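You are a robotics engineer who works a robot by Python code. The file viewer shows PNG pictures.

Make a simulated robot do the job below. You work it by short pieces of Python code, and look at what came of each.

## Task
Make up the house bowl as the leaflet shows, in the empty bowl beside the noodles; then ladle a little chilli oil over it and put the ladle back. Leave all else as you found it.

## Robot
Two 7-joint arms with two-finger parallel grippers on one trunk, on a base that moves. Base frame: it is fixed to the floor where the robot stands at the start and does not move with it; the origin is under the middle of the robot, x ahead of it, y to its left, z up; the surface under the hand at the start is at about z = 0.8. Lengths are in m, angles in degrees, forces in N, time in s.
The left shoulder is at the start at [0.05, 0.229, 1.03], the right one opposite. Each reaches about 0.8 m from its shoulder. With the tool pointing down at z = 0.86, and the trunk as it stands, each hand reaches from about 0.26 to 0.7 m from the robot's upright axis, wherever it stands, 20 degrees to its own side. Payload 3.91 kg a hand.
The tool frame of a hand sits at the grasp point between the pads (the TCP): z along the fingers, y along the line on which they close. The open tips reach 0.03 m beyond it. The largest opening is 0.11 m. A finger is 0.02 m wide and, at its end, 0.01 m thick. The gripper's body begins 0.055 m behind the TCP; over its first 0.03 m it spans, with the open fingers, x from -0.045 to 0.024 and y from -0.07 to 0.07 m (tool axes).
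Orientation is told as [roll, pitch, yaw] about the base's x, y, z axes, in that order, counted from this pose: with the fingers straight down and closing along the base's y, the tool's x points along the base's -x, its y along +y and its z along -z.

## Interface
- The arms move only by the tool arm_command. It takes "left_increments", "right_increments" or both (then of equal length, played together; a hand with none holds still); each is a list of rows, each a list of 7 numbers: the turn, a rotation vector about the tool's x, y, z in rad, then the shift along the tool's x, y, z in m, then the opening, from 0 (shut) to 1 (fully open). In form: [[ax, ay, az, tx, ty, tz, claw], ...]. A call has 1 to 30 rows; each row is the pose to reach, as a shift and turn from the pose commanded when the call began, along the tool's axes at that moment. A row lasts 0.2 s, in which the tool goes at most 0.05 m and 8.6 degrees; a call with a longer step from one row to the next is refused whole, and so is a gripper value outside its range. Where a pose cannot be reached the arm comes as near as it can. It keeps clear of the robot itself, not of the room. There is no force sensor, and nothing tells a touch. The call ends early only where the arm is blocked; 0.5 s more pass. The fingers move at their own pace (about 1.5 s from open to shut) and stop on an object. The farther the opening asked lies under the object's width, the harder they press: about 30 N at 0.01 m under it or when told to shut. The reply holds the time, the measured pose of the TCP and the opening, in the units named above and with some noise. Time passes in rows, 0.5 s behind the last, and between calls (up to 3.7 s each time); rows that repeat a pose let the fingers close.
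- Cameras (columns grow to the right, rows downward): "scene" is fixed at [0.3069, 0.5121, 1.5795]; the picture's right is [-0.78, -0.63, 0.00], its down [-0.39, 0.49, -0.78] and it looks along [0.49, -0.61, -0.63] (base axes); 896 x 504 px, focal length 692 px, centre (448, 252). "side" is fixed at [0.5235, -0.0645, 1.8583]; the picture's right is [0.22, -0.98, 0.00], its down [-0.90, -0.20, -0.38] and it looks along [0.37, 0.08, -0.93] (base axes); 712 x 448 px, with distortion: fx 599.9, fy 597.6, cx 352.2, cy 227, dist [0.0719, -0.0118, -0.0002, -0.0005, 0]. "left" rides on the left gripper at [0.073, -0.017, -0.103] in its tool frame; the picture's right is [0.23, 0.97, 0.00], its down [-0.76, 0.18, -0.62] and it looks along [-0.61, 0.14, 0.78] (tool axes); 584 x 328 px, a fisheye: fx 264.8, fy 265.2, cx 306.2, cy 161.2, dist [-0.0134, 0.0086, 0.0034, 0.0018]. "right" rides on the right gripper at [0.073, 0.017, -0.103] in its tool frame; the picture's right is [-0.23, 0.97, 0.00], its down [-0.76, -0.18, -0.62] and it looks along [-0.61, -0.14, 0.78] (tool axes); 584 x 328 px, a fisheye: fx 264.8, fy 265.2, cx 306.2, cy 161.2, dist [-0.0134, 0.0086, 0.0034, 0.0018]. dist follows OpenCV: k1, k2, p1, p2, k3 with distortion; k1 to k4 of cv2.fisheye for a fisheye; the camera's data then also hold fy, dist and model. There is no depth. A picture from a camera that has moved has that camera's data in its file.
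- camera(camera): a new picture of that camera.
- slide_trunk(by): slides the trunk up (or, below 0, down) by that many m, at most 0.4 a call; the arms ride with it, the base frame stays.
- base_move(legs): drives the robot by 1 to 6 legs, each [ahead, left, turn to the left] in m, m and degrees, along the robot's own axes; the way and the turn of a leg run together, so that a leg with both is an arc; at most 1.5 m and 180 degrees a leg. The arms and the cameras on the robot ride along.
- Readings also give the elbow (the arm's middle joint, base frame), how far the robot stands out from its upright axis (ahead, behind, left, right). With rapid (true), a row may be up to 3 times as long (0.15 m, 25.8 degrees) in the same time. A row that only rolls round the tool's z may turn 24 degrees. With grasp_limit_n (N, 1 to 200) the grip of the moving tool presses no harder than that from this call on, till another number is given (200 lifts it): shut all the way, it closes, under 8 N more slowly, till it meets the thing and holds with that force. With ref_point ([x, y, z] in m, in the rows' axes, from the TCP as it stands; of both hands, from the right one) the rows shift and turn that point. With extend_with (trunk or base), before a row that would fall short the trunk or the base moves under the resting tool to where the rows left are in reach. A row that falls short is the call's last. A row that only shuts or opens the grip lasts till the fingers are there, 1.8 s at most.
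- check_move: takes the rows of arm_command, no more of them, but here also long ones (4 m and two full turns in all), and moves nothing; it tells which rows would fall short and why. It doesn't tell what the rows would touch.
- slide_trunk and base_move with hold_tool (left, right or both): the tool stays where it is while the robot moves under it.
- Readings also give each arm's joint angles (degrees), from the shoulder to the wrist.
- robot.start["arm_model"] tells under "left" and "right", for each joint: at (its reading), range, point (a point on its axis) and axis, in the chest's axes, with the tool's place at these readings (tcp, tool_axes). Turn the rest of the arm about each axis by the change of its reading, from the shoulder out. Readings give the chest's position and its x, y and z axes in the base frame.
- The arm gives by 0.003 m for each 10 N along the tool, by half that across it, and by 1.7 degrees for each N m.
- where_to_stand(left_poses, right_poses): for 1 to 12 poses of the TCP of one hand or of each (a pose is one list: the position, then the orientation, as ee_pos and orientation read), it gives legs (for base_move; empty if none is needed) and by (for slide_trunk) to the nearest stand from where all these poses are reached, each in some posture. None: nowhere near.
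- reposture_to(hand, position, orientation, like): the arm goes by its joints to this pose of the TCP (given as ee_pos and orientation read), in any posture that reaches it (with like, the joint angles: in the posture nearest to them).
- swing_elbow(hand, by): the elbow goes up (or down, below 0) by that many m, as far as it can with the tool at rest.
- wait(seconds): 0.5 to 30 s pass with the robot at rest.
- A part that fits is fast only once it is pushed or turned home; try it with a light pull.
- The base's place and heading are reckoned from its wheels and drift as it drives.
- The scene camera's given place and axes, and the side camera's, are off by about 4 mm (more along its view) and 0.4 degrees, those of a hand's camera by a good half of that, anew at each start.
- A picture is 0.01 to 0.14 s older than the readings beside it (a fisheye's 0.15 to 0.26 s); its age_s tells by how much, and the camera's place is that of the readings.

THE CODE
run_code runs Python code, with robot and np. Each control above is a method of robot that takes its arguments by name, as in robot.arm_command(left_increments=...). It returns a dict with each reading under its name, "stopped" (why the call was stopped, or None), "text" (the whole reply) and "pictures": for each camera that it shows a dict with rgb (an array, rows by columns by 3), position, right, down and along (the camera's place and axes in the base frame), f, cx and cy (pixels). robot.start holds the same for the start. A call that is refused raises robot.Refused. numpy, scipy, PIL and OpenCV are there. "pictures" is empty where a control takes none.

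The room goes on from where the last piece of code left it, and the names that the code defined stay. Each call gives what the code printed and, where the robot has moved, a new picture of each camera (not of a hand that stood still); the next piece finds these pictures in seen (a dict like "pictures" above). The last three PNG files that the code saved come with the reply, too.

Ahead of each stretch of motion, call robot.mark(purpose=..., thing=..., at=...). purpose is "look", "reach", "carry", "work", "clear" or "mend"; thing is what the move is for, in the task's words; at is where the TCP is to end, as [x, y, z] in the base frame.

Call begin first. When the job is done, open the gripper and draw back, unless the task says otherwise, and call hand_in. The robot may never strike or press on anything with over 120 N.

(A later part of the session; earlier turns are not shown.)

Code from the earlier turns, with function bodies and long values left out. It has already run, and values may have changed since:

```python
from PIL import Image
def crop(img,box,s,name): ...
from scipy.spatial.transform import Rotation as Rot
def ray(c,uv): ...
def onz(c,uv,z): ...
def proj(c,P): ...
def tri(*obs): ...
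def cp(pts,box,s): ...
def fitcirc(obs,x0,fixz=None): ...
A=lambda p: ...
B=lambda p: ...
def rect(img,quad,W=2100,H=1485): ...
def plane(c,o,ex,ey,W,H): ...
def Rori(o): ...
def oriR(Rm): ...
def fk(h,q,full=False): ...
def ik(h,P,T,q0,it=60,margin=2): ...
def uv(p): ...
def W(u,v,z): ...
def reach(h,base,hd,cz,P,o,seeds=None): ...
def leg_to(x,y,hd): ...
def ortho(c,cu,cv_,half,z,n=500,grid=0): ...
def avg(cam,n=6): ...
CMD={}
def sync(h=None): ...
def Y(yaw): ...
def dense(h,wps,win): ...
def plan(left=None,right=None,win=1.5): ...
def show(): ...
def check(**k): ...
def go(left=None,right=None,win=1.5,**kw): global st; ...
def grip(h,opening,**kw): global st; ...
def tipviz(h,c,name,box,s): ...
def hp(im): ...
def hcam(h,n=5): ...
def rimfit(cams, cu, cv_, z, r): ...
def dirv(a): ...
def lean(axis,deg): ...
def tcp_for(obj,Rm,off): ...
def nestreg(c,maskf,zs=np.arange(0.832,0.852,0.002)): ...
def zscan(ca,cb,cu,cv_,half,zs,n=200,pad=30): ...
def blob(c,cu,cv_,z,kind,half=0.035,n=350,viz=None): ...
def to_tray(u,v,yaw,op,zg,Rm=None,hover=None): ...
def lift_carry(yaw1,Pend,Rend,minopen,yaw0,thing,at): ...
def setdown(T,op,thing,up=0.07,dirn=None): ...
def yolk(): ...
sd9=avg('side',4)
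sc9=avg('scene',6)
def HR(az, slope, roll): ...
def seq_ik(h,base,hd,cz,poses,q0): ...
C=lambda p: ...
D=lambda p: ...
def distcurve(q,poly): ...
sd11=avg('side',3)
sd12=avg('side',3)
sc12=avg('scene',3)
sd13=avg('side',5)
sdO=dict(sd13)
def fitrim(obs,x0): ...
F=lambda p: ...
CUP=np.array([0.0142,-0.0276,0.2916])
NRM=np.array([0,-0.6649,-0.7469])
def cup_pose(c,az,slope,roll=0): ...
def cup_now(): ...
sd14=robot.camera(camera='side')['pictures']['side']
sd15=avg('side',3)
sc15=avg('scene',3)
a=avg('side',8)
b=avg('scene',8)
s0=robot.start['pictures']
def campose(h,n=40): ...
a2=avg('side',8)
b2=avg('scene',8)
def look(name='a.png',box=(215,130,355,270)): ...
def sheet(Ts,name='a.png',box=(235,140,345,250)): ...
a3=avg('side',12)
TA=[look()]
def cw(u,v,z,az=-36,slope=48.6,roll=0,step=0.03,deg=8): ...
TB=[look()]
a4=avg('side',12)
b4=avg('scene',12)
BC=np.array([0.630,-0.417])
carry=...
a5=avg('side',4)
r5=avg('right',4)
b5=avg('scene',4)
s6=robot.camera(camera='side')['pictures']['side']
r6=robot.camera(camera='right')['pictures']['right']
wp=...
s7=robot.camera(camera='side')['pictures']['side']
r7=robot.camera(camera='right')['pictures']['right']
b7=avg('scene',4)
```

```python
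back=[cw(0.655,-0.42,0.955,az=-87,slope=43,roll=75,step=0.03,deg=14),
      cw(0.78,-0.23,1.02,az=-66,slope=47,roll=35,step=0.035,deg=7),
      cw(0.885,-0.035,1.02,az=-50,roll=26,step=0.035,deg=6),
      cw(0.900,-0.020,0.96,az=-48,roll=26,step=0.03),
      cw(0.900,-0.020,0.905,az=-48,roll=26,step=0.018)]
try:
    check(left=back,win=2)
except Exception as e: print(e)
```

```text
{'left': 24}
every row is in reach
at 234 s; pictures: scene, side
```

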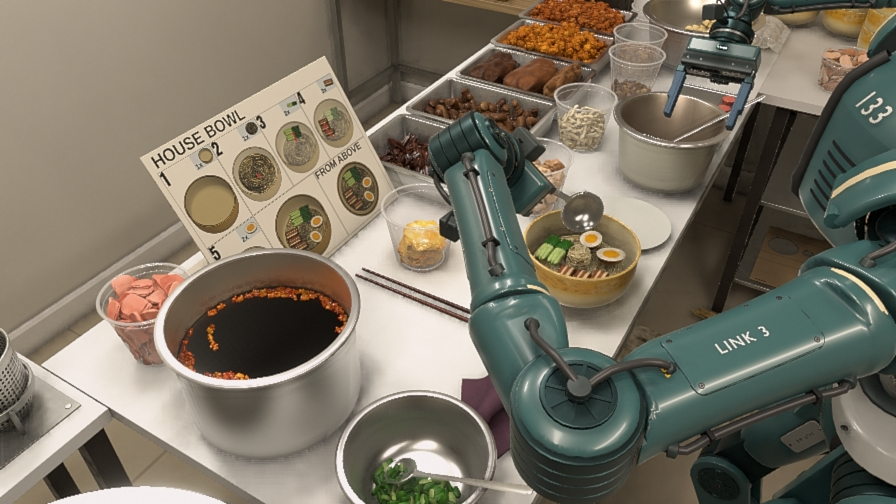

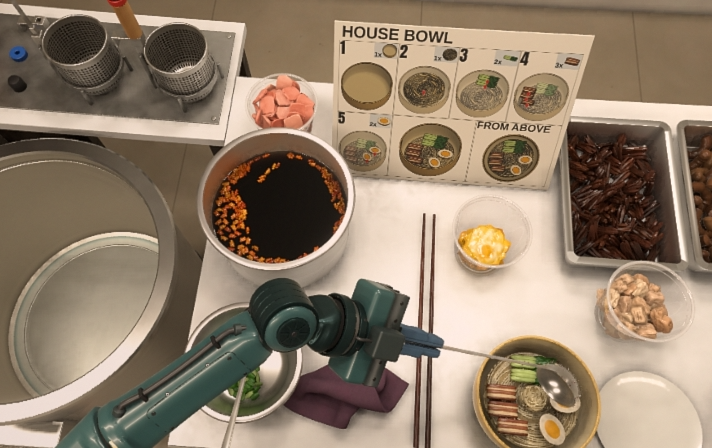

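```python
POT=np.array([0.912,0.022])
def trace(wp,win,show_=True):
    rows,_=plan(wp,None,win); P0,R0,_g=CMD['left']; prev=None; out=[]
    for r_ in rows['left']:
        Rt=R0@Rot.from_rotvec(r_[:3]).as_matrix(); Pt=P0+R0@np.array(r_[3:6]); c=uv(Pt+Rt@CUP); n=uv(Rt@NRM)
        if prev is None: prev=(P0,R0,uv(P0+R0@CUP))
        dp=np.linalg.norm(Pt-prev[0]); da=np.degrees(Rot.from_matrix(prev[1].T@Rt).magnitude()); dc=np.linalg.norm(c-prev[2])
        rr=np.linalg.norm(c[:2]-POT); clr=np.hypot(rr-0.126,c[2]-0.957)-0.035-0.007
        out.append(np.r_[c,np.degrees(np.arccos(n[2])),dp,da,dc,rr,clr,np.linalg.norm(c[:2]-BC)]); prev=(Pt,Rt,c)
    if show_:
        print('u v z tilt | dTCP dang dcup | r_pot clr_rim r_bowl')
        for o in out: print(' '.join('%.3f'%x for x in o))
    return np.array(out)
back=[cw(0.655,-0.41,0.96,az=-86,slope=40,roll=98,step=0.03,deg=8.2),
      cw(0.77,-0.24,1.025,az=-67,slope=46,roll=55,step=0.035,deg=8.2),
      cw(0.885,-0.035,1.02,az=-50,roll=26,step=0.035,deg=8),
      cw(0.900,-0.020,0.96,az=-48,roll=26,step=0.03),
      cw(0.900,-0.020,0.885,az=-48,roll=26,step=0.018)]
o=trace(back,2); check(left=back,win=2)
s8=avg('side',10)
m=Image.new('RGB',(1700,780))
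m.paste(Image.fromarray(a4['rgb']).crop((470,335,592,448)).resize((850,780),Image.LANCZOS),(0,0))
m.paste(Image.fromarray(s8['rgb']).crop((470,335,592,448)).resize((850,780),Image.LANCZOS),(850,0)); m.save('a.png')
```

```text
u v z tilt | dTCP dang dcup | r_pot clr_rim r_bowl
0.643 -0.425 0.934 79.044 0.004 2.074 0.003 0.521 0.354 0.015
0.647 -0.421 0.941 75.660 0.010 5.832 0.009 0.516 0.348 0.017
0.651 -0.415 0.951 70.766 0.014 8.030 0.012 0.509 0.341 0.021
0.659 -0.406 0.961 66.173 0.015 7.974 0.016 0.497 0.329 0.031
0.672 -0.389 0.972 62.238 0.021 7.981 0.024 0.476 0.308 0.051
0.689 -0.367 0.982 58.527 0.025 8.046 0.029 0.449 0.282 0.077
0.705 -0.345 0.992 54.597 0.025 8.046 0.030 0.421 0.255 0.104
0.722 -0.321 1.001 50.480 0.025 8.046 0.030 0.392 0.228 0.133
0.738 -0.296 1.009 46.208 0.025 8.046 0.031 0.363 0.201 0.162
0.753 -0.271 1.017 41.813 0.025 8.046 0.031 0.333 0.173 0.191
0.769 -0.243 1.023 37.578 0.026 7.976 0.033 0.301 0.145 0.223
0.789 -0.211 1.026 33.822 0.030 7.872 0.037 0.264 0.112 0.260
0.811 -0.176 1.026 30.343 0.034 7.850 0.041 0.222 0.076 0.301
0.832 -0.139 1.025 26.786 0.034 7.850 0.043 0.180 0.045 0.344
0.853 -0.100 1.024 23.163 0.034 7.850 0.044 0.136 0.026 0.387
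0.872 -0.062 1.021 19.665 0.033 7.548 0.043 0.093 0.030 0.430
0.886 -0.036 1.007 17.595 0.025 4.809 0.033 0.064 0.038 0.459
0.895 -0.025 0.981 17.165 0.027 1.691 0.029 0.051 0.037 0.473
0.899 -0.021 0.957 17.164 0.025 0.582 0.025 0.045 0.039 0.479
0.900 -0.020 0.938 17.164 0.019 0.144 0.019 0.044 0.043 0.480
0.900 -0.020 0.920 17.164 0.018 0.000 0.018 0.044 0.048 0.480
0.900 -0.020 0.902 17.164 0.018 0.000 0.018 0.044 0.057 0.480
0.900 -0.020 0.890 17.164 0.013 0.000 0.013 0.044 0.064 0.480
0.900 -0.020 0.885 17.164 0.005 0.000 0.005 0.044 0.067 0.480
{'left': 24}
every row is in reach
at 234 s; pictures: scene, side, a.png
```

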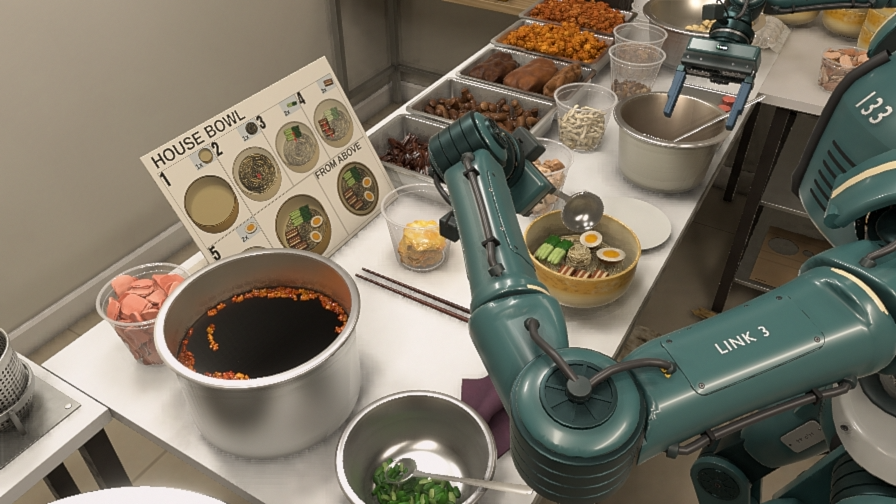

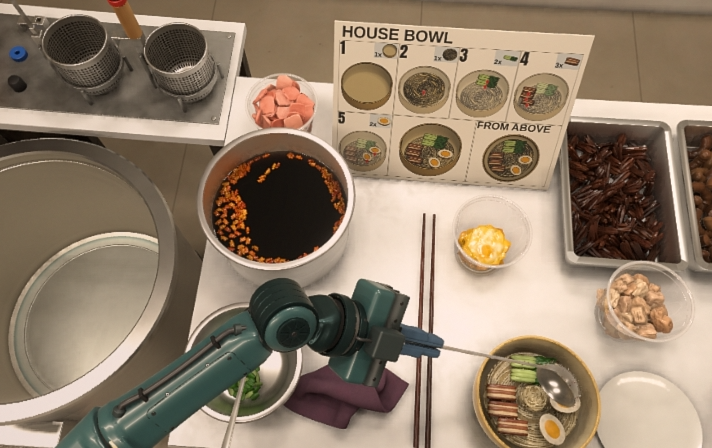

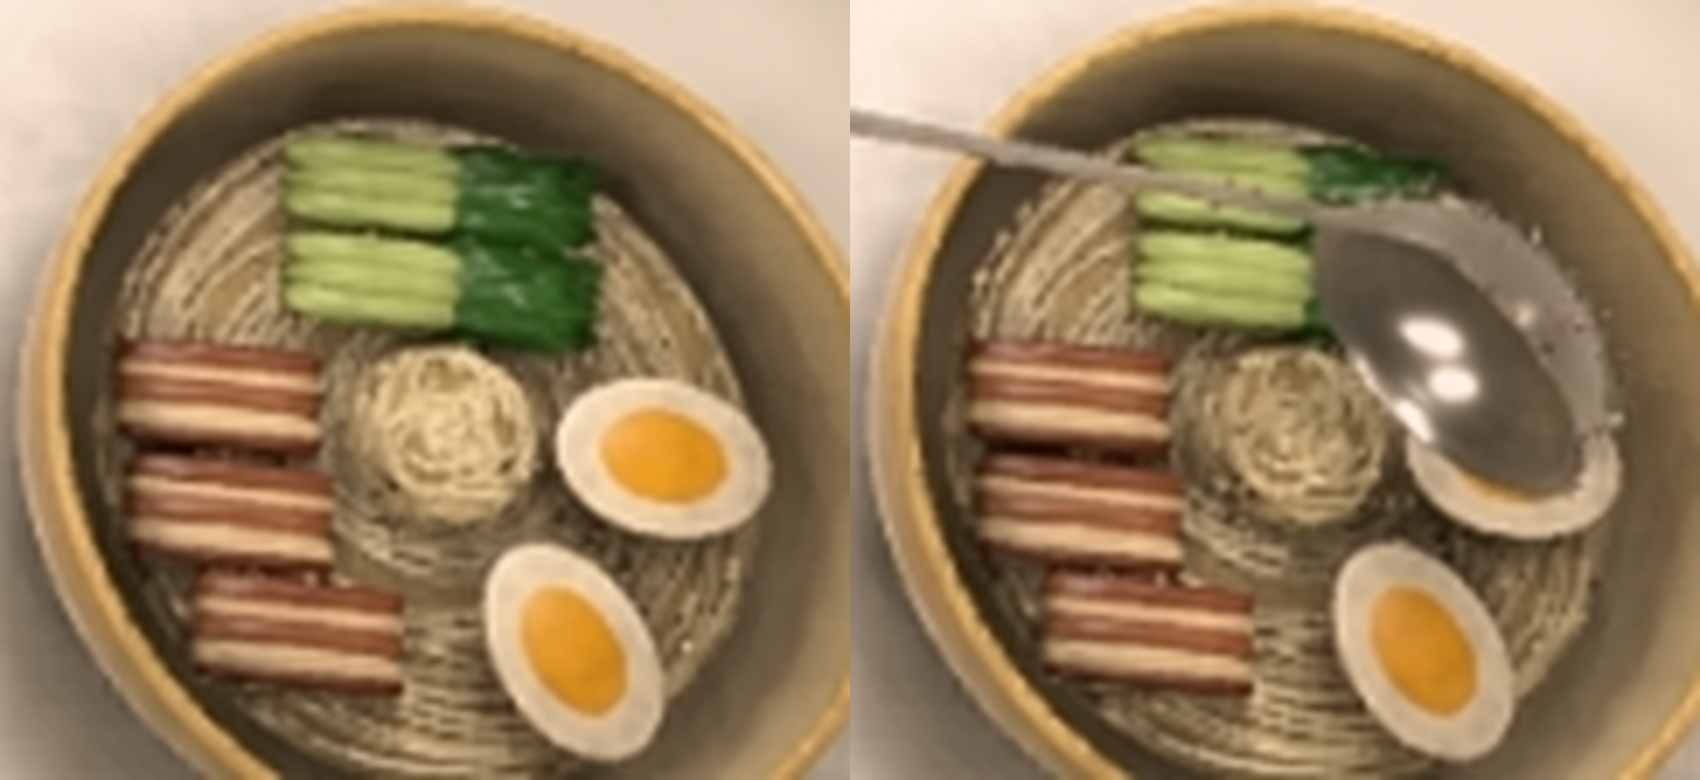

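```python
robot.mark(purpose='mend',thing='ladle: back to the pot to scoop chilli oil again',at=back[-1][0].tolist())
go(left=back,win=2)
wp=[cw(0.900,-0.020,0.884,az=-48,roll=25,step=0.001,deg=1),cw(0.900,-0.020,0.909,az=-48,roll=23,step=0.007)]
robot.mark(purpose='work',thing='ladle: scoop a little chilli oil',at=wp[-1][0].tolist())
go(left=wp,win=1.5)
cup_now()
TD=[look()]
sheet(TD,box=(245,155,355,265))
crop(TD[0][0]['rgb'],(470,335,610,448),7,'b.png')
```

```text
left uvz [0.7786 0.1509 1.0914] ori [-38.5, -16.9, 29.8] open 0.0028 err [-1.6  0.4 -0. ] q [88.6, 64.7, -86.0, 58.4, 123.4, -69.0, 3.4] elbow [0.399 0.191 1.223]
right uvz [ 0.5312 -0.6196  1.0693] ori [-5.3, 47.9, -89.5] open 0.0884 err [ 1.2  0.5 -0.7] q [62.8, 95.3, -70.3, 115.6, -43.0, 69.2, -76.7] elbow [ 0.244 -0.849  1.237]
t 239.6 stopped None chest [0.2401, -0.2788, 1.2252]
left uvz [0.777  0.1501 1.1146] ori [-39.3, -15.2, 32.5] open 0.0028 err [-1.7 -0.4 -0. ] q [91.2, 65.3, -85.3, 59.8, 121.9, -71.0, 9.0] elbow [0.395 0.19  1.229]
right uvz [ 0.5311 -0.6194  1.0694] ori [-5.3, 47.9, -89.5] open 0.0884 err [ 1.   0.7 -0.6] q [62.8, 95.3, -70.3, 115.6, -43.0, 69.2, -76.7] elbow [ 0.244 -0.849  1.237]
t 241.5 stopped None chest [0.24, -0.2786, 1.2252]
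cup [ 0.9002 -0.02    0.91  ] tilt 15.4 [-0.2207 -0.1471  0.9642]
at 242 s; pictures: scene, left, side, a.png, b.png
```

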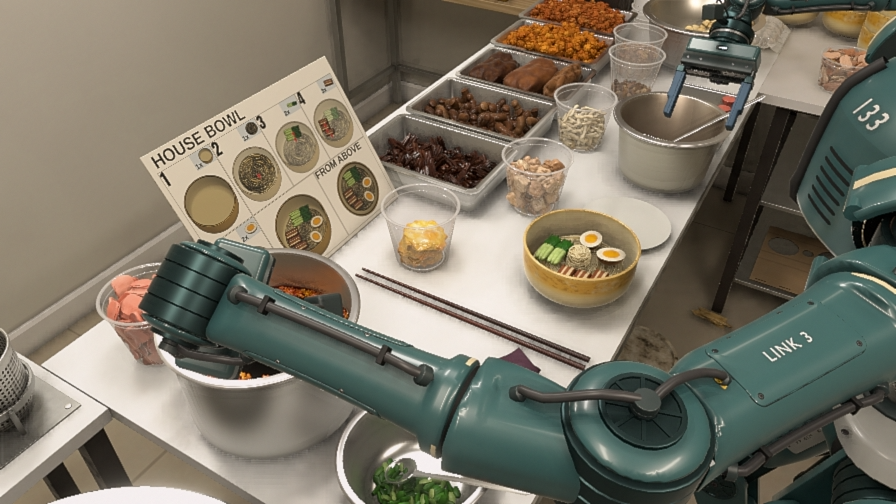

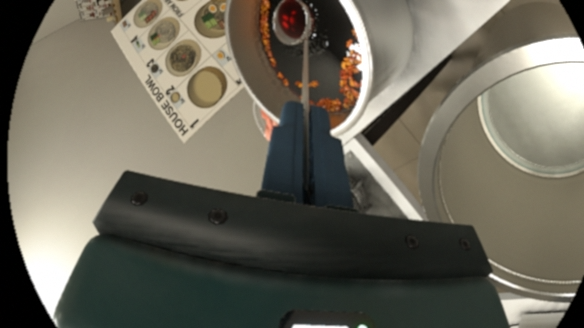

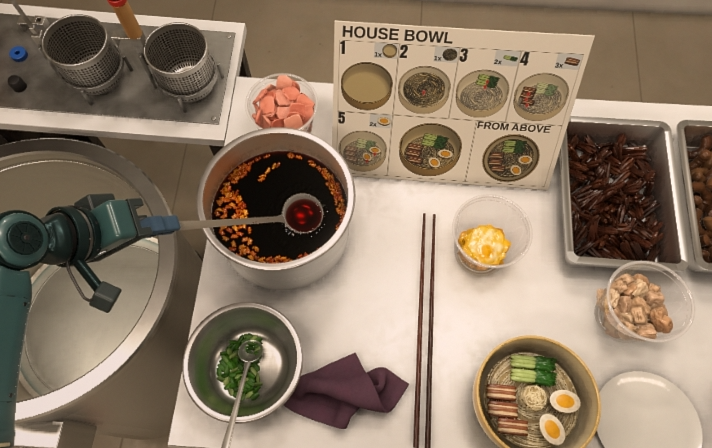

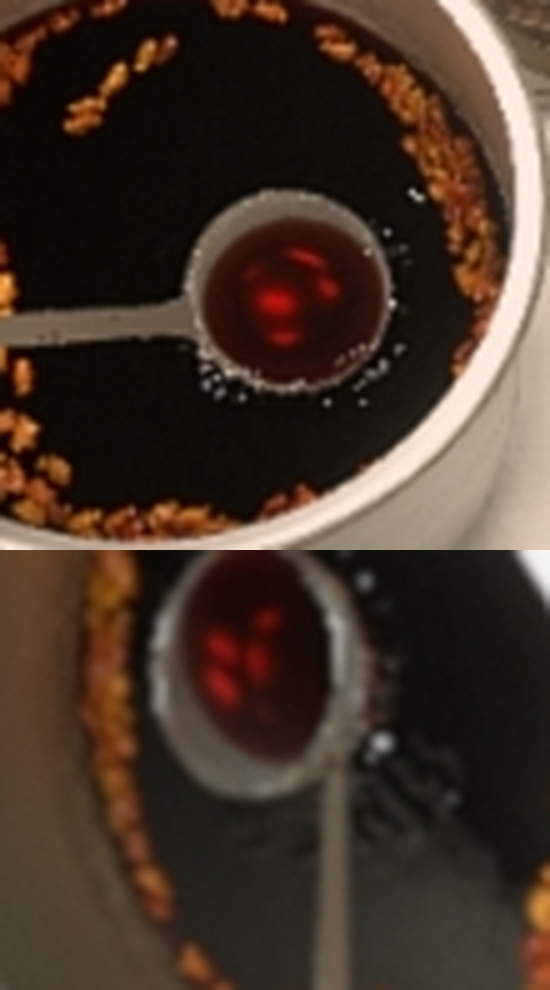

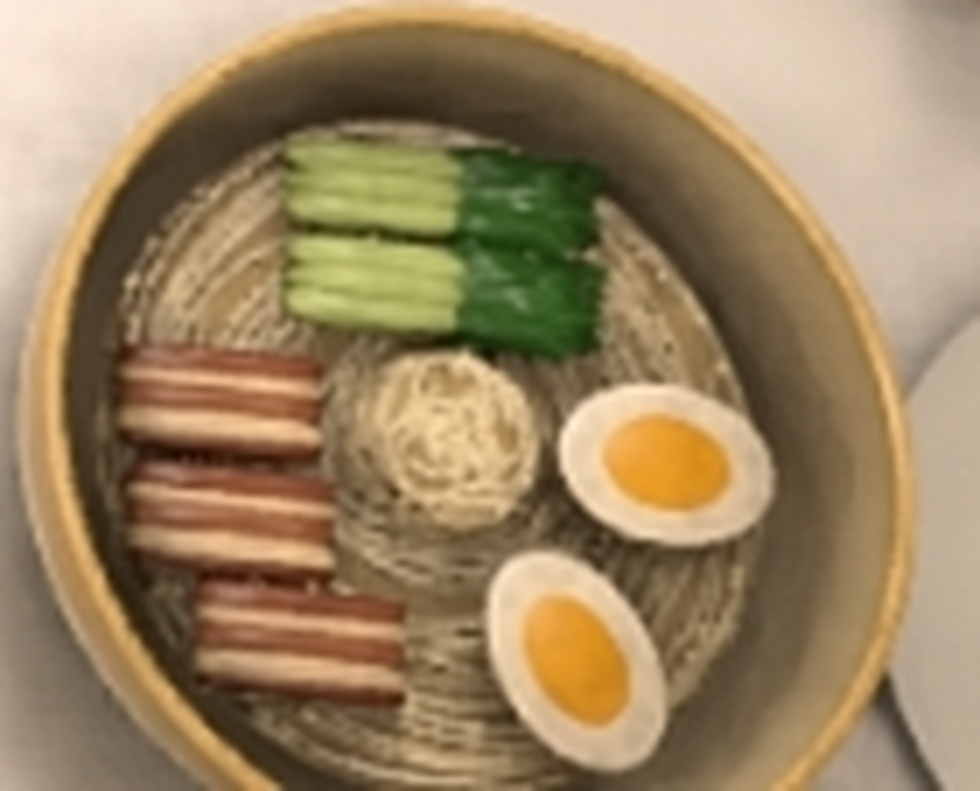

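```python
TE=[]
for i in range(3):
    r_=robot.camera(camera='side'); t=r_.get('time_s'); s_=r_['pictures']['side']; l_=robot.camera(camera='left')['pictures']['left']; TE.append((s_,l_)); print(t)
    robot.camera(camera='scene'); robot.camera(camera='scene')
sheet(TE,box=(245,155,355,265))
trip=[cw(0.897,-0.024,0.975,az=-48.5,roll=3,step=0.04,deg=8),
      cw(0.875,-0.065,1.025,az=-52,roll=0,step=0.04,deg=7),
      cw(0.78,-0.225,1.02,az=-66,roll=0,step=0.036,deg=7),
      cw(0.69,-0.375,0.965,az=-83,roll=0,step=0.034,deg=7),
      cw(0.665,-0.420,0.940,az=-87.5,slope=48,roll=16,step=0.022,deg=7),
      cw(0.657,-0.427,0.934,az=-88,slope=45,roll=55,step=0.02,deg=8.2)]
o=trace(trip,1.6)
```

```text
None
None
None
u v z tilt | dTCP dang dcup | r_pot clr_rim r_bowl
0.900 -0.021 0.917 13.533 0.008 2.495 0.009 0.044 0.049 0.479
0.898 -0.022 0.941 8.941 0.022 6.845 0.023 0.046 0.039 0.477
0.896 -0.026 0.967 4.005 0.026 7.207 0.027 0.050 0.034 0.473
0.887 -0.042 0.997 1.238 0.033 3.333 0.035 0.069 0.028 0.454
0.871 -0.073 1.020 0.526 0.035 1.772 0.041 0.103 0.025 0.420
0.849 -0.111 1.024 0.485 0.034 3.036 0.044 0.147 0.028 0.377
0.826 -0.150 1.022 0.485 0.035 3.427 0.046 0.192 0.051 0.331
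0.803 -0.189 1.021 0.485 0.035 3.427 0.045 0.238 0.087 0.286
0.780 -0.226 1.017 0.485 0.035 3.512 0.044 0.281 0.125 0.243
0.759 -0.262 1.007 0.485 0.033 3.713 0.042 0.322 0.160 0.202
0.739 -0.296 0.995 0.485 0.033 3.780 0.041 0.361 0.197 0.163
0.719 -0.329 0.983 0.485 0.033 3.780 0.041 0.400 0.233 0.126
0.700 -0.360 0.971 0.508 0.033 3.880 0.039 0.437 0.270 0.090
0.685 -0.384 0.961 2.212 0.025 5.230 0.029 0.465 0.297 0.065
0.676 -0.400 0.952 5.840 0.019 6.788 0.021 0.484 0.316 0.049
0.668 -0.415 0.944 9.743 0.017 6.983 0.018 0.500 0.332 0.038
0.664 -0.421 0.940 14.577 0.008 7.588 0.009 0.508 0.340 0.034
0.662 -0.423 0.939 20.048 0.002 8.059 0.003 0.510 0.343 0.033
0.660 -0.425 0.937 25.478 0.002 8.067 0.003 0.513 0.345 0.031
0.659 -0.426 0.936 30.840 0.002 8.067 0.002 0.514 0.347 0.030
0.657 -0.427 0.935 35.428 0.002 7.016 0.002 0.516 0.349 0.029
0.657 -0.427 0.934 37.079 0.001 2.557 0.001 0.516 0.349 0.029
at 250 s; pictures: a.png
```

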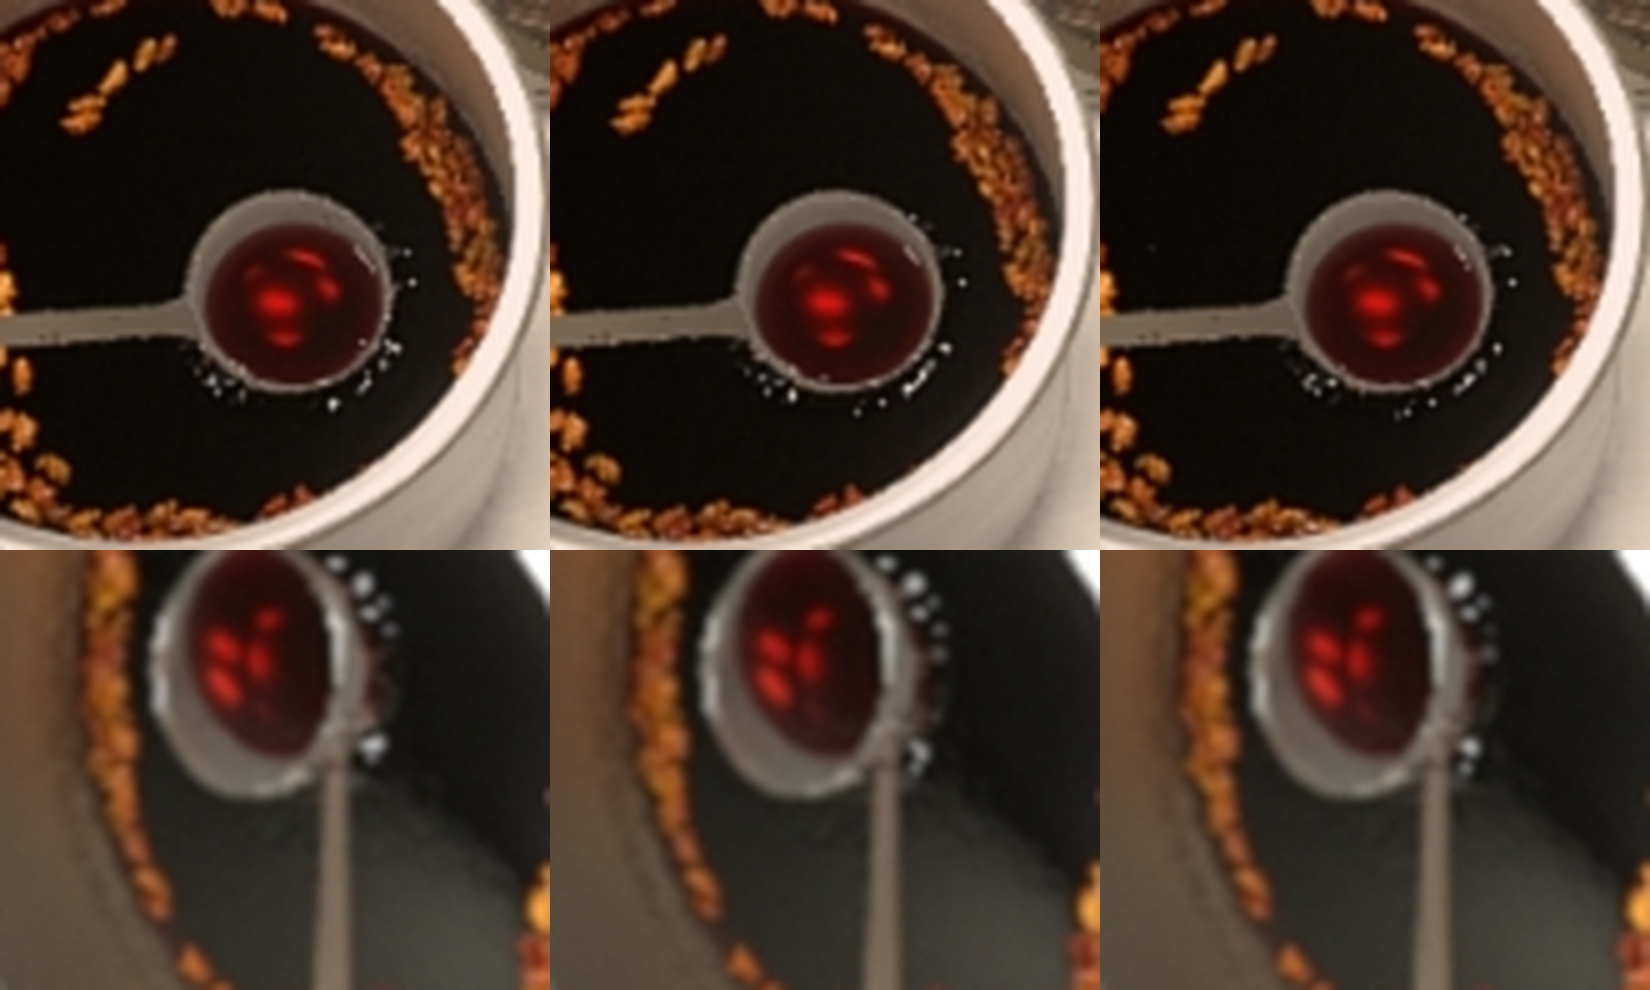

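```python
robot.mark(purpose='work',thing='ladle a little chilli oil over the house bowl',at=trip[-1][0].tolist())
go(left=trip,win=1.6)
s9=robot.camera(camera='side')['pictures']['side']; r9=robot.camera(camera='right')['pictures']['right']
cup_now()
crop(s9['rgb'],(440,290,640,448),5,'a.png'); crop(r9['rgb'],(280,0,480,120),5,'r.png')
```

```text
left uvz [ 0.6792 -0.2169  1.1393] ori [-29.6, -35.5, -35.4] open 0.0027 err [-1.2 -0.2  2.1] q [88.6, 47.7, -80.1, 99.0, 118.7, -63.2, -6.6] elbow [0.471 0.138 1.227]
right uvz [ 0.5317 -0.6191  1.067 ] ori [-5.3, 47.9, -89.5] open 0.0884 err [ 1.6  1.1 -3. ] q [61.5, 95.2, -69.6, 115.6, -43.0, 68.7, -77.1] elbow [ 0.247 -0.847  1.239]
t 255.6 stopped None chest [0.2406, -0.2799, 1.2292]
cup [ 0.6574 -0.4268  0.9357] tilt 37.2 [-0.5571  0.2362  0.7961]
at 256 s; pictures: scene, left, side, a.png, r.png
```

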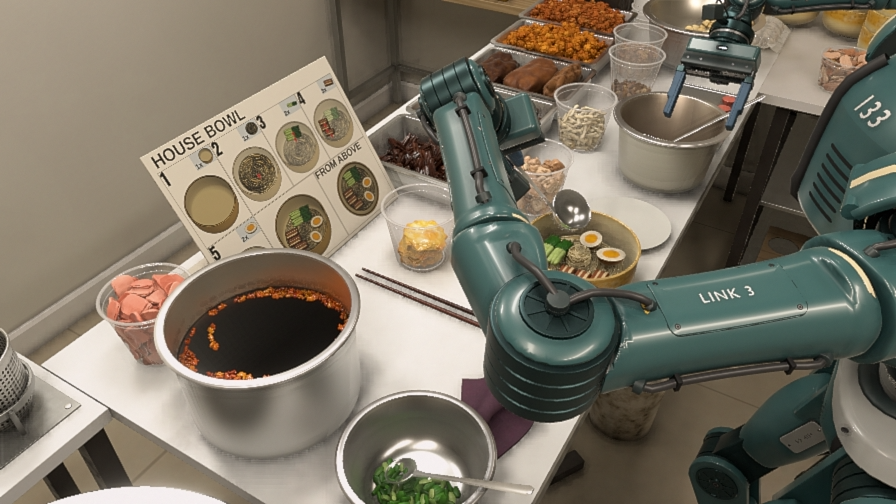

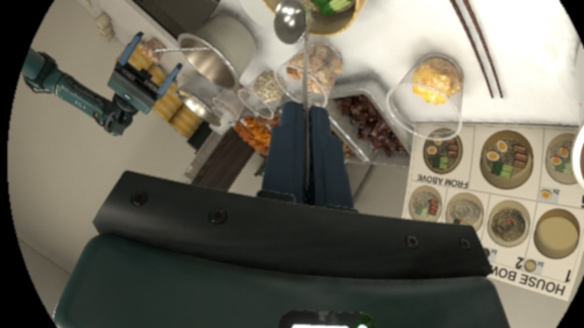

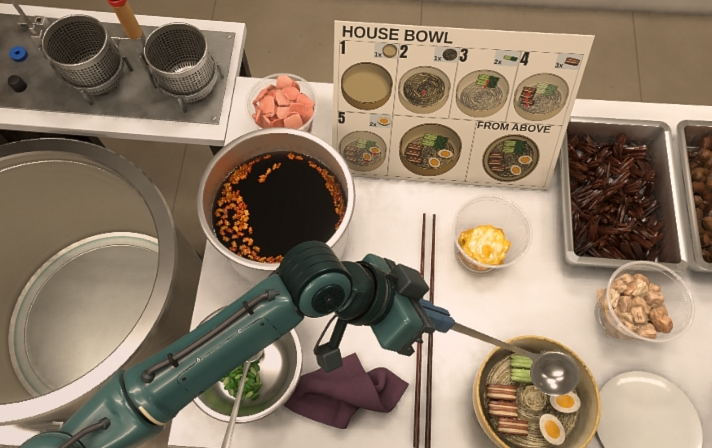

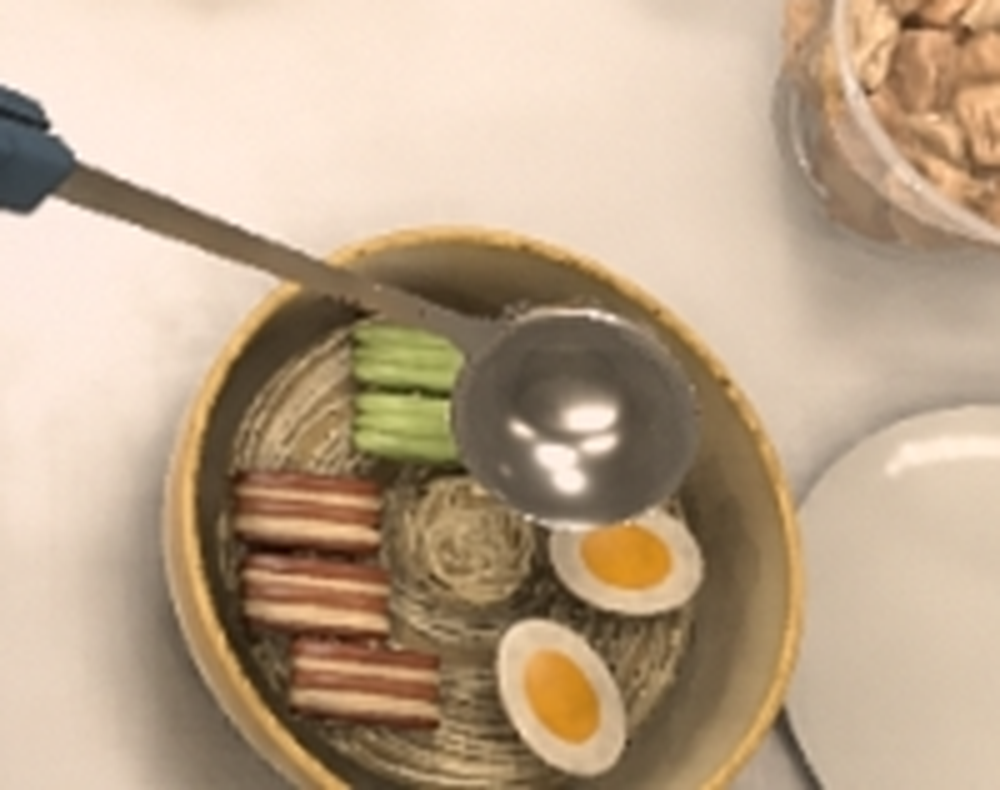

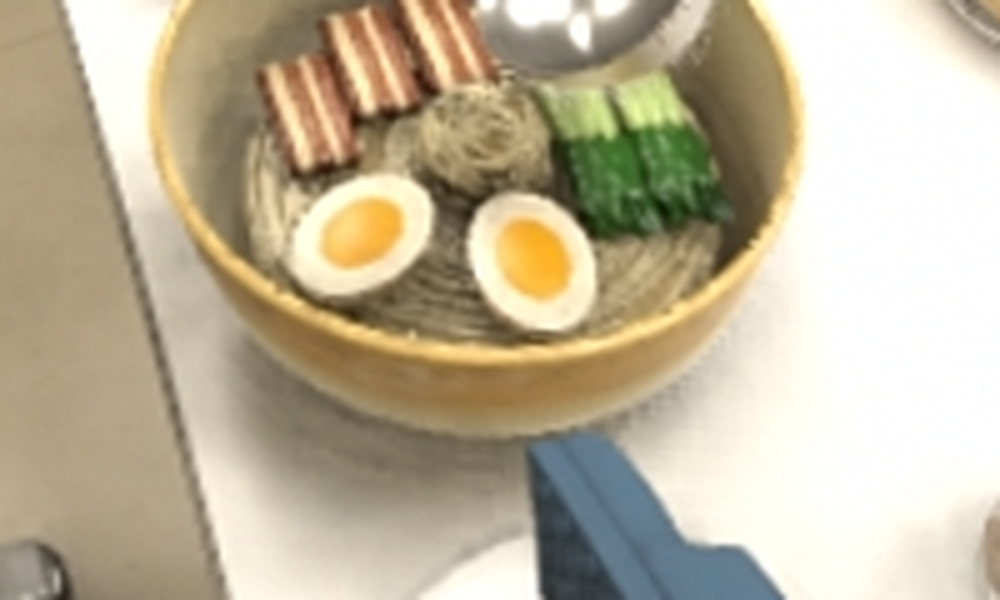

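```python
a6=avg('side',12); b6=avg('scene',12)
S={'start':s0['side'],'sd9':sd9,'sd11':sd11,'sd12':sd12,'sd13':sd13,'sdO':sdO,'sd14':sd14,'sd15':sd15,'a(201)':a,'a2 tilt25':a2,'a3 22ml':a3,'a4 30ml':a4,'a5':a5,'s8 pour1':s8,'a6 now':a6}
m=Image.new('RGB',(1800,8*200))
from PIL import ImageDraw
for i,(k,c) in enumerate(S.items()):
    im=Image.fromarray(c['rgb']).crop((235,144,335,166)).resize((900,198),Image.NEAREST); ImageDraw.Draw(im).text((5,5),k,fill=(255,255,0)); m.paste(im,(900*(i//8),200*(i%8)))
m.save('a.png')
d=np.abs(a6['rgb'].astype(int)-a4['rgb'].astype(int)).sum(2)
Image.fromarray(np.clip(d*4,0,255).astype(np.uint8)).resize((1424,896)).save('b.png')
crop(a6['rgb'],(280,180,600,448),4,'c.png')
```

```text
at 256 s; pictures: a.png, b.png, c.png
```

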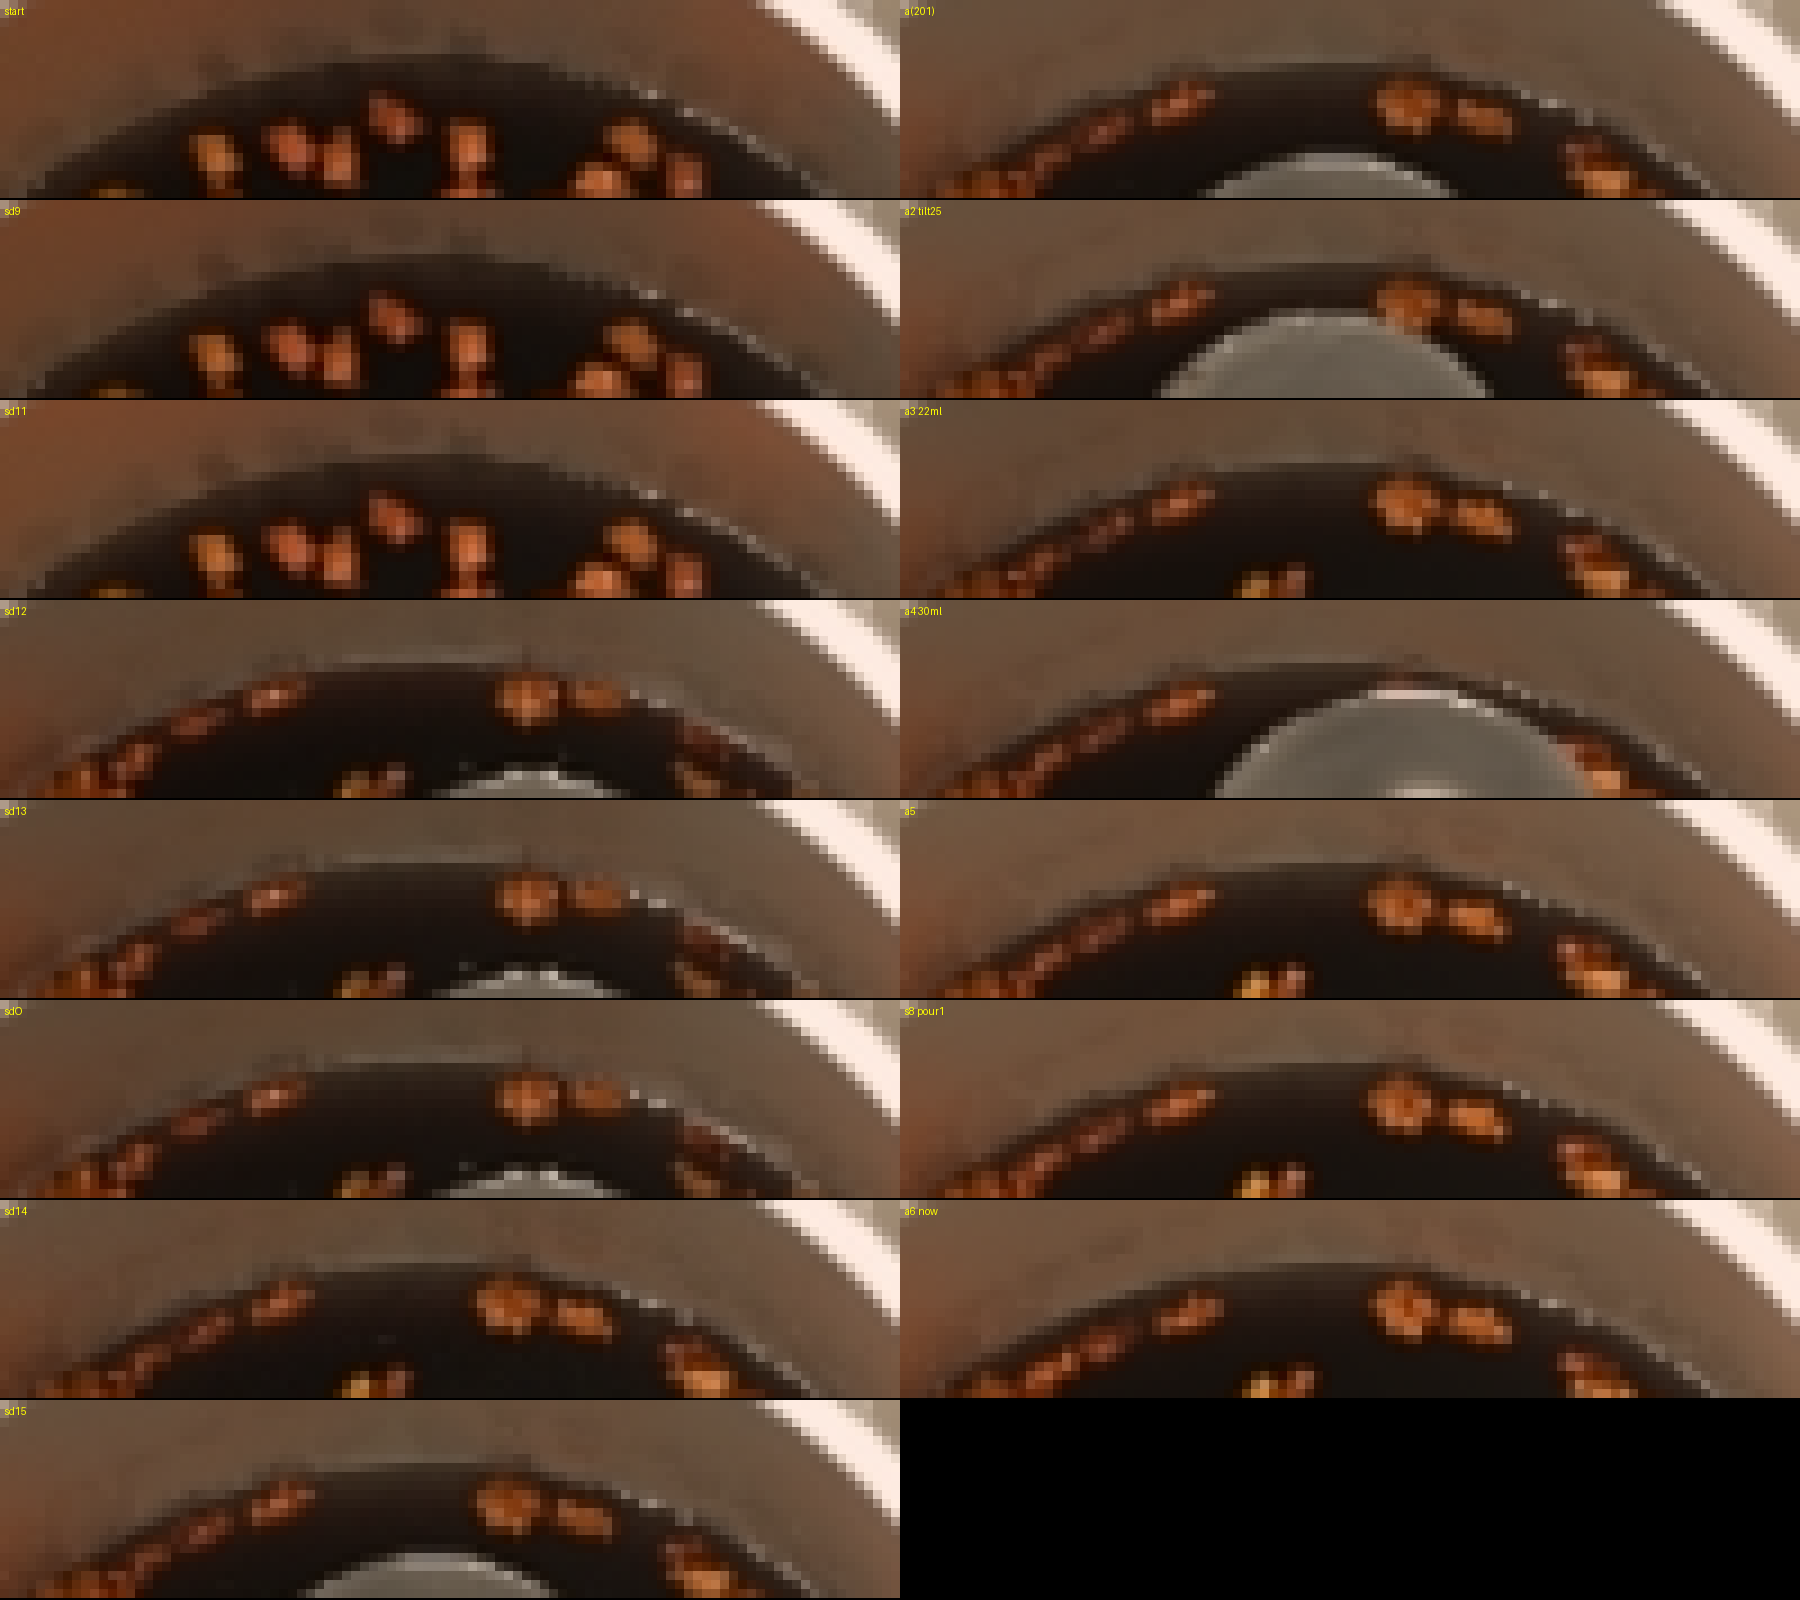

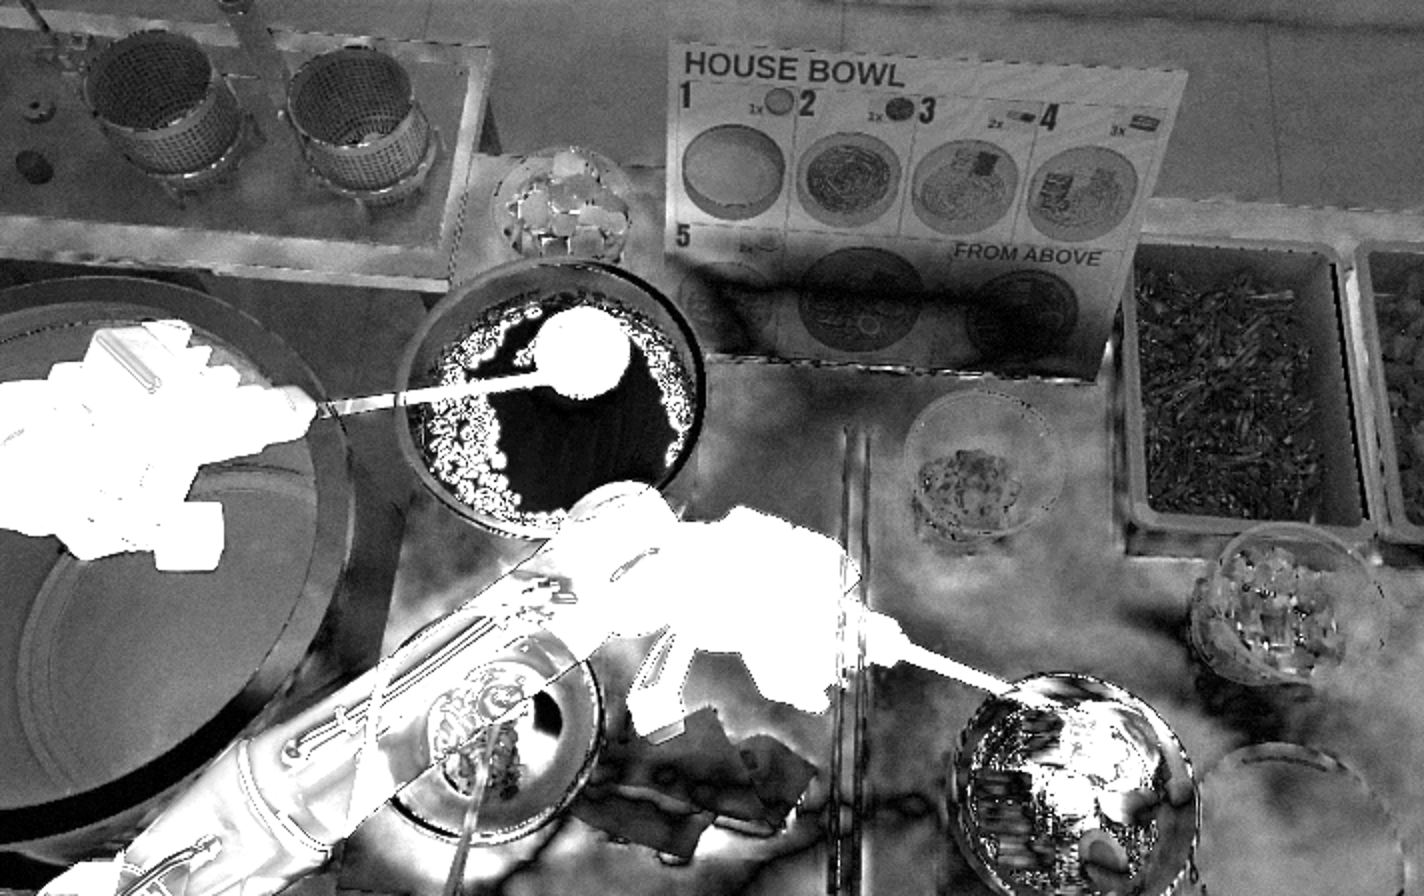

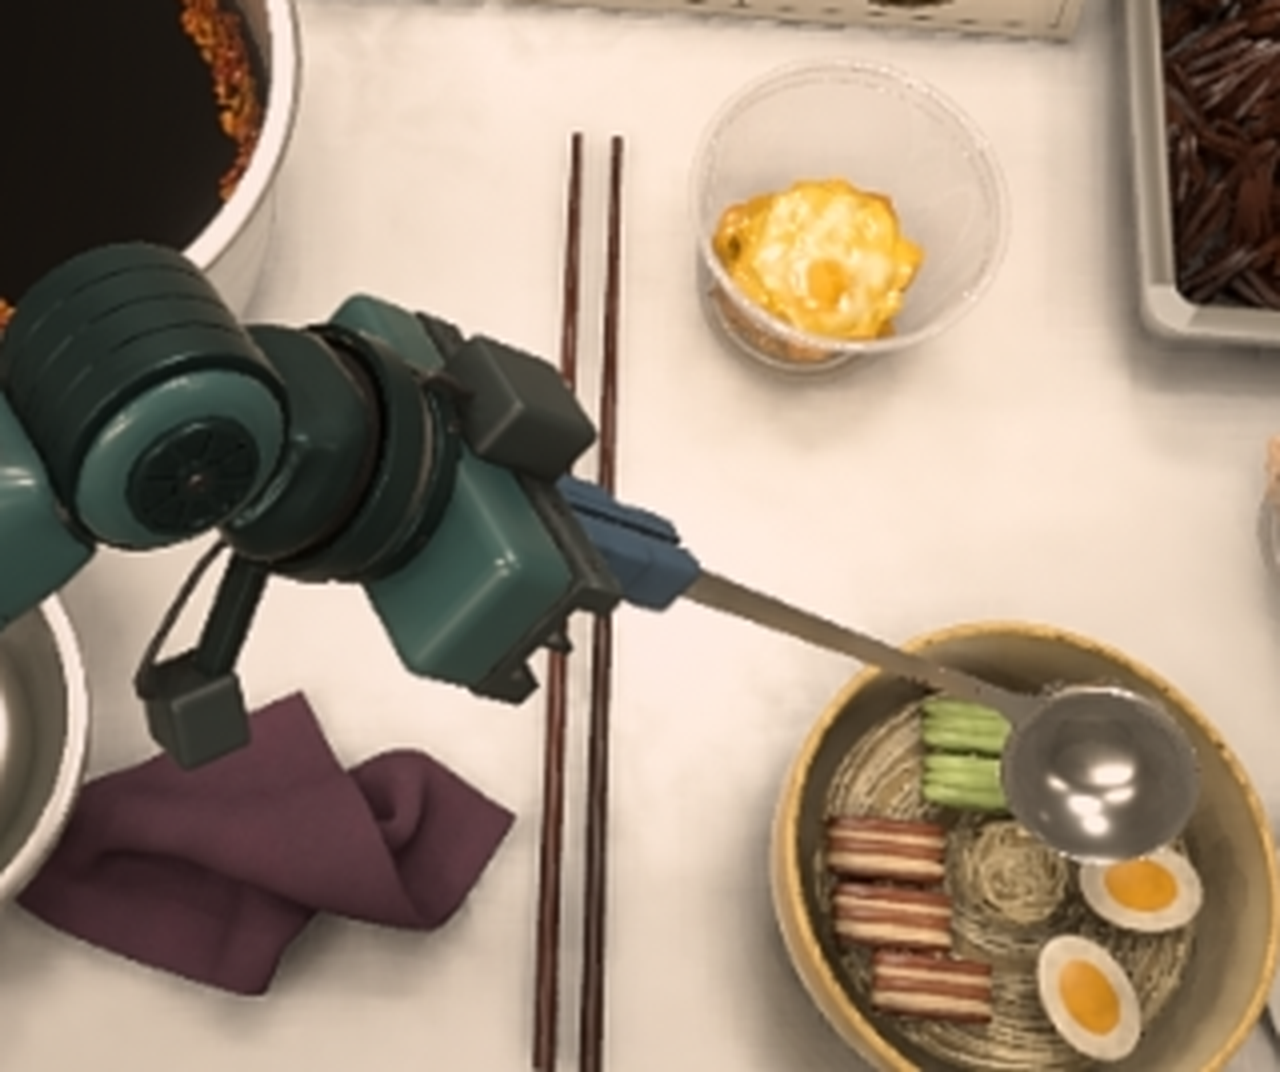

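```python
def edge(c,xs,y0,y1):
    g=c['rgb'].astype(float)[:,:,1]; out=[]
    for x in xs:
        p=g[y0:y1,x]; d=p[:-1]-p[1:]; k=np.argmax(d); lo=max(0,k-1); hi=min(len(d),k+2)
        w=np.clip(d[lo:hi],0,None); out.append(y0+0.5+(w*np.arange(lo,hi)).sum()/w.sum())
    return np.array(out)
S['TA boat']=TA[1][0]; S['TB']=TB[1][0]; S['TE']=TE[2][0]
xs=range(271,286)
for k,c in S.items():
    e=edge(c,xs,146,155); print('%-10s %.3f'%(k,e.mean()),e.round(1))
SC={'sc9':sc9,'sc12':sc12,'sc15':sc15,'b':b,'b2':b2,'b4':b4,'b5':b5,'b7':b7,'b6':b6}
m=Image.new('RGB',(1800,1200))
for i,(k,c) in enumerate(SC.items()):
    im=Image.fromarray(c['rgb']).crop((170,280,270,380)).resize((400,400),Image.LANCZOS); ImageDraw.Draw(im).text((5,5),k,fill=(255,255,0)); m.paste(im,(400*(i%4),400*(i//4)))
m.save('a.png')
```

```text
start      149.976 [150.6 150.5 150.5 150.3 150.2 150.  149.9 149.9 149.8 149.8 149.7 149.7 149.6 149.5 149.6]
sd9        149.972 [150.6 150.5 150.5 150.3 150.2 150.  149.9 149.8 149.8 149.8 149.7 149.6 149.6 149.5 149.6]
sd11       149.967 [150.6 150.5 150.5 150.3 150.2 150.  149.9 149.8 149.8 149.8 149.7 149.7 149.6 149.5 149.6]
sd12       150.902 [151.5 151.3 151.2 151.  150.9 150.8 150.8 150.8 150.8 150.8 150.8 150.7 150.7 150.7 150.7]
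sd13       150.804 [151.5 151.3 150.9 150.9 150.8 150.7 150.7 150.7 150.7 150.7 150.7 150.6 150.6 150.6 150.6]
sdO        150.804 [151.5 151.3 150.9 150.9 150.8 150.7 150.7 150.7 150.7 150.7 150.7 150.6 150.6 150.6 150.6]
sd14       151.028 [151.7 151.5 151.4 151.4 151.3 151.2 151.  150.8 150.8 150.7 150.7 150.7 150.7 150.8 150.7]
sd15       150.977 [151.6 151.5 151.4 151.3 151.2 151.  150.9 150.8 150.8 150.7 150.7 150.7 150.6 150.7 150.7]
a(201)     150.975 [151.6 151.5 151.4 151.4 151.2 151.  150.9 150.8 150.8 150.7 150.7 150.7 150.7 150.7 150.7]
a2 tilt25  150.960 [151.6 151.5 151.4 151.3 151.2 151.  150.9 150.8 150.7 150.7 150.6 150.7 150.7 150.7 150.7]
a3 22ml    150.940 [151.7 151.4 151.4 151.3 151.  150.9 150.8 150.8 150.7 150.7 150.7 150.7 150.7 150.7 150.7]
a4 30ml    150.912 [151.6 151.4 151.3 151.2 151.2 150.8 150.8 150.7 150.7 150.7 150.7 150.6 150.7 150.6 150.7]
a5         150.905 [151.6 151.4 151.4 151.3 151.  150.8 150.8 150.7 150.7 150.7 150.7 150.6 150.6 150.6 150.7]
s8 pour1   150.883 [151.5 151.4 151.3 151.3 151.  150.8 150.7 150.7 150.7 150.6 150.7 150.6 150.6 150.6 150.7]
a6 now     150.985 [151.8 151.6 151.5 151.5 151.3 151.  150.8 150.8 150.7 150.7 150.7 150.6 150.6 150.6 150.7]
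TA boat    150.336 [150.9 150.9 150.8 150.7 150.5 150.4 150.3 150.2 150.  150.  150.  150.1 150.  150.1 150.1]
TB         150.984 [151.5 151.5 151.3 151.2 150.9 150.9 150.8 150.8 150.8 150.8 150.9 150.8 150.8 150.8 150.9]
TE         150.885 [151.5 151.4 151.2 150.9 150.9 150.8 150.8 150.8 150.8 150.7 150.7 150.6 150.6 150.6 150.7]
at 256 s; pictures: a.png
```

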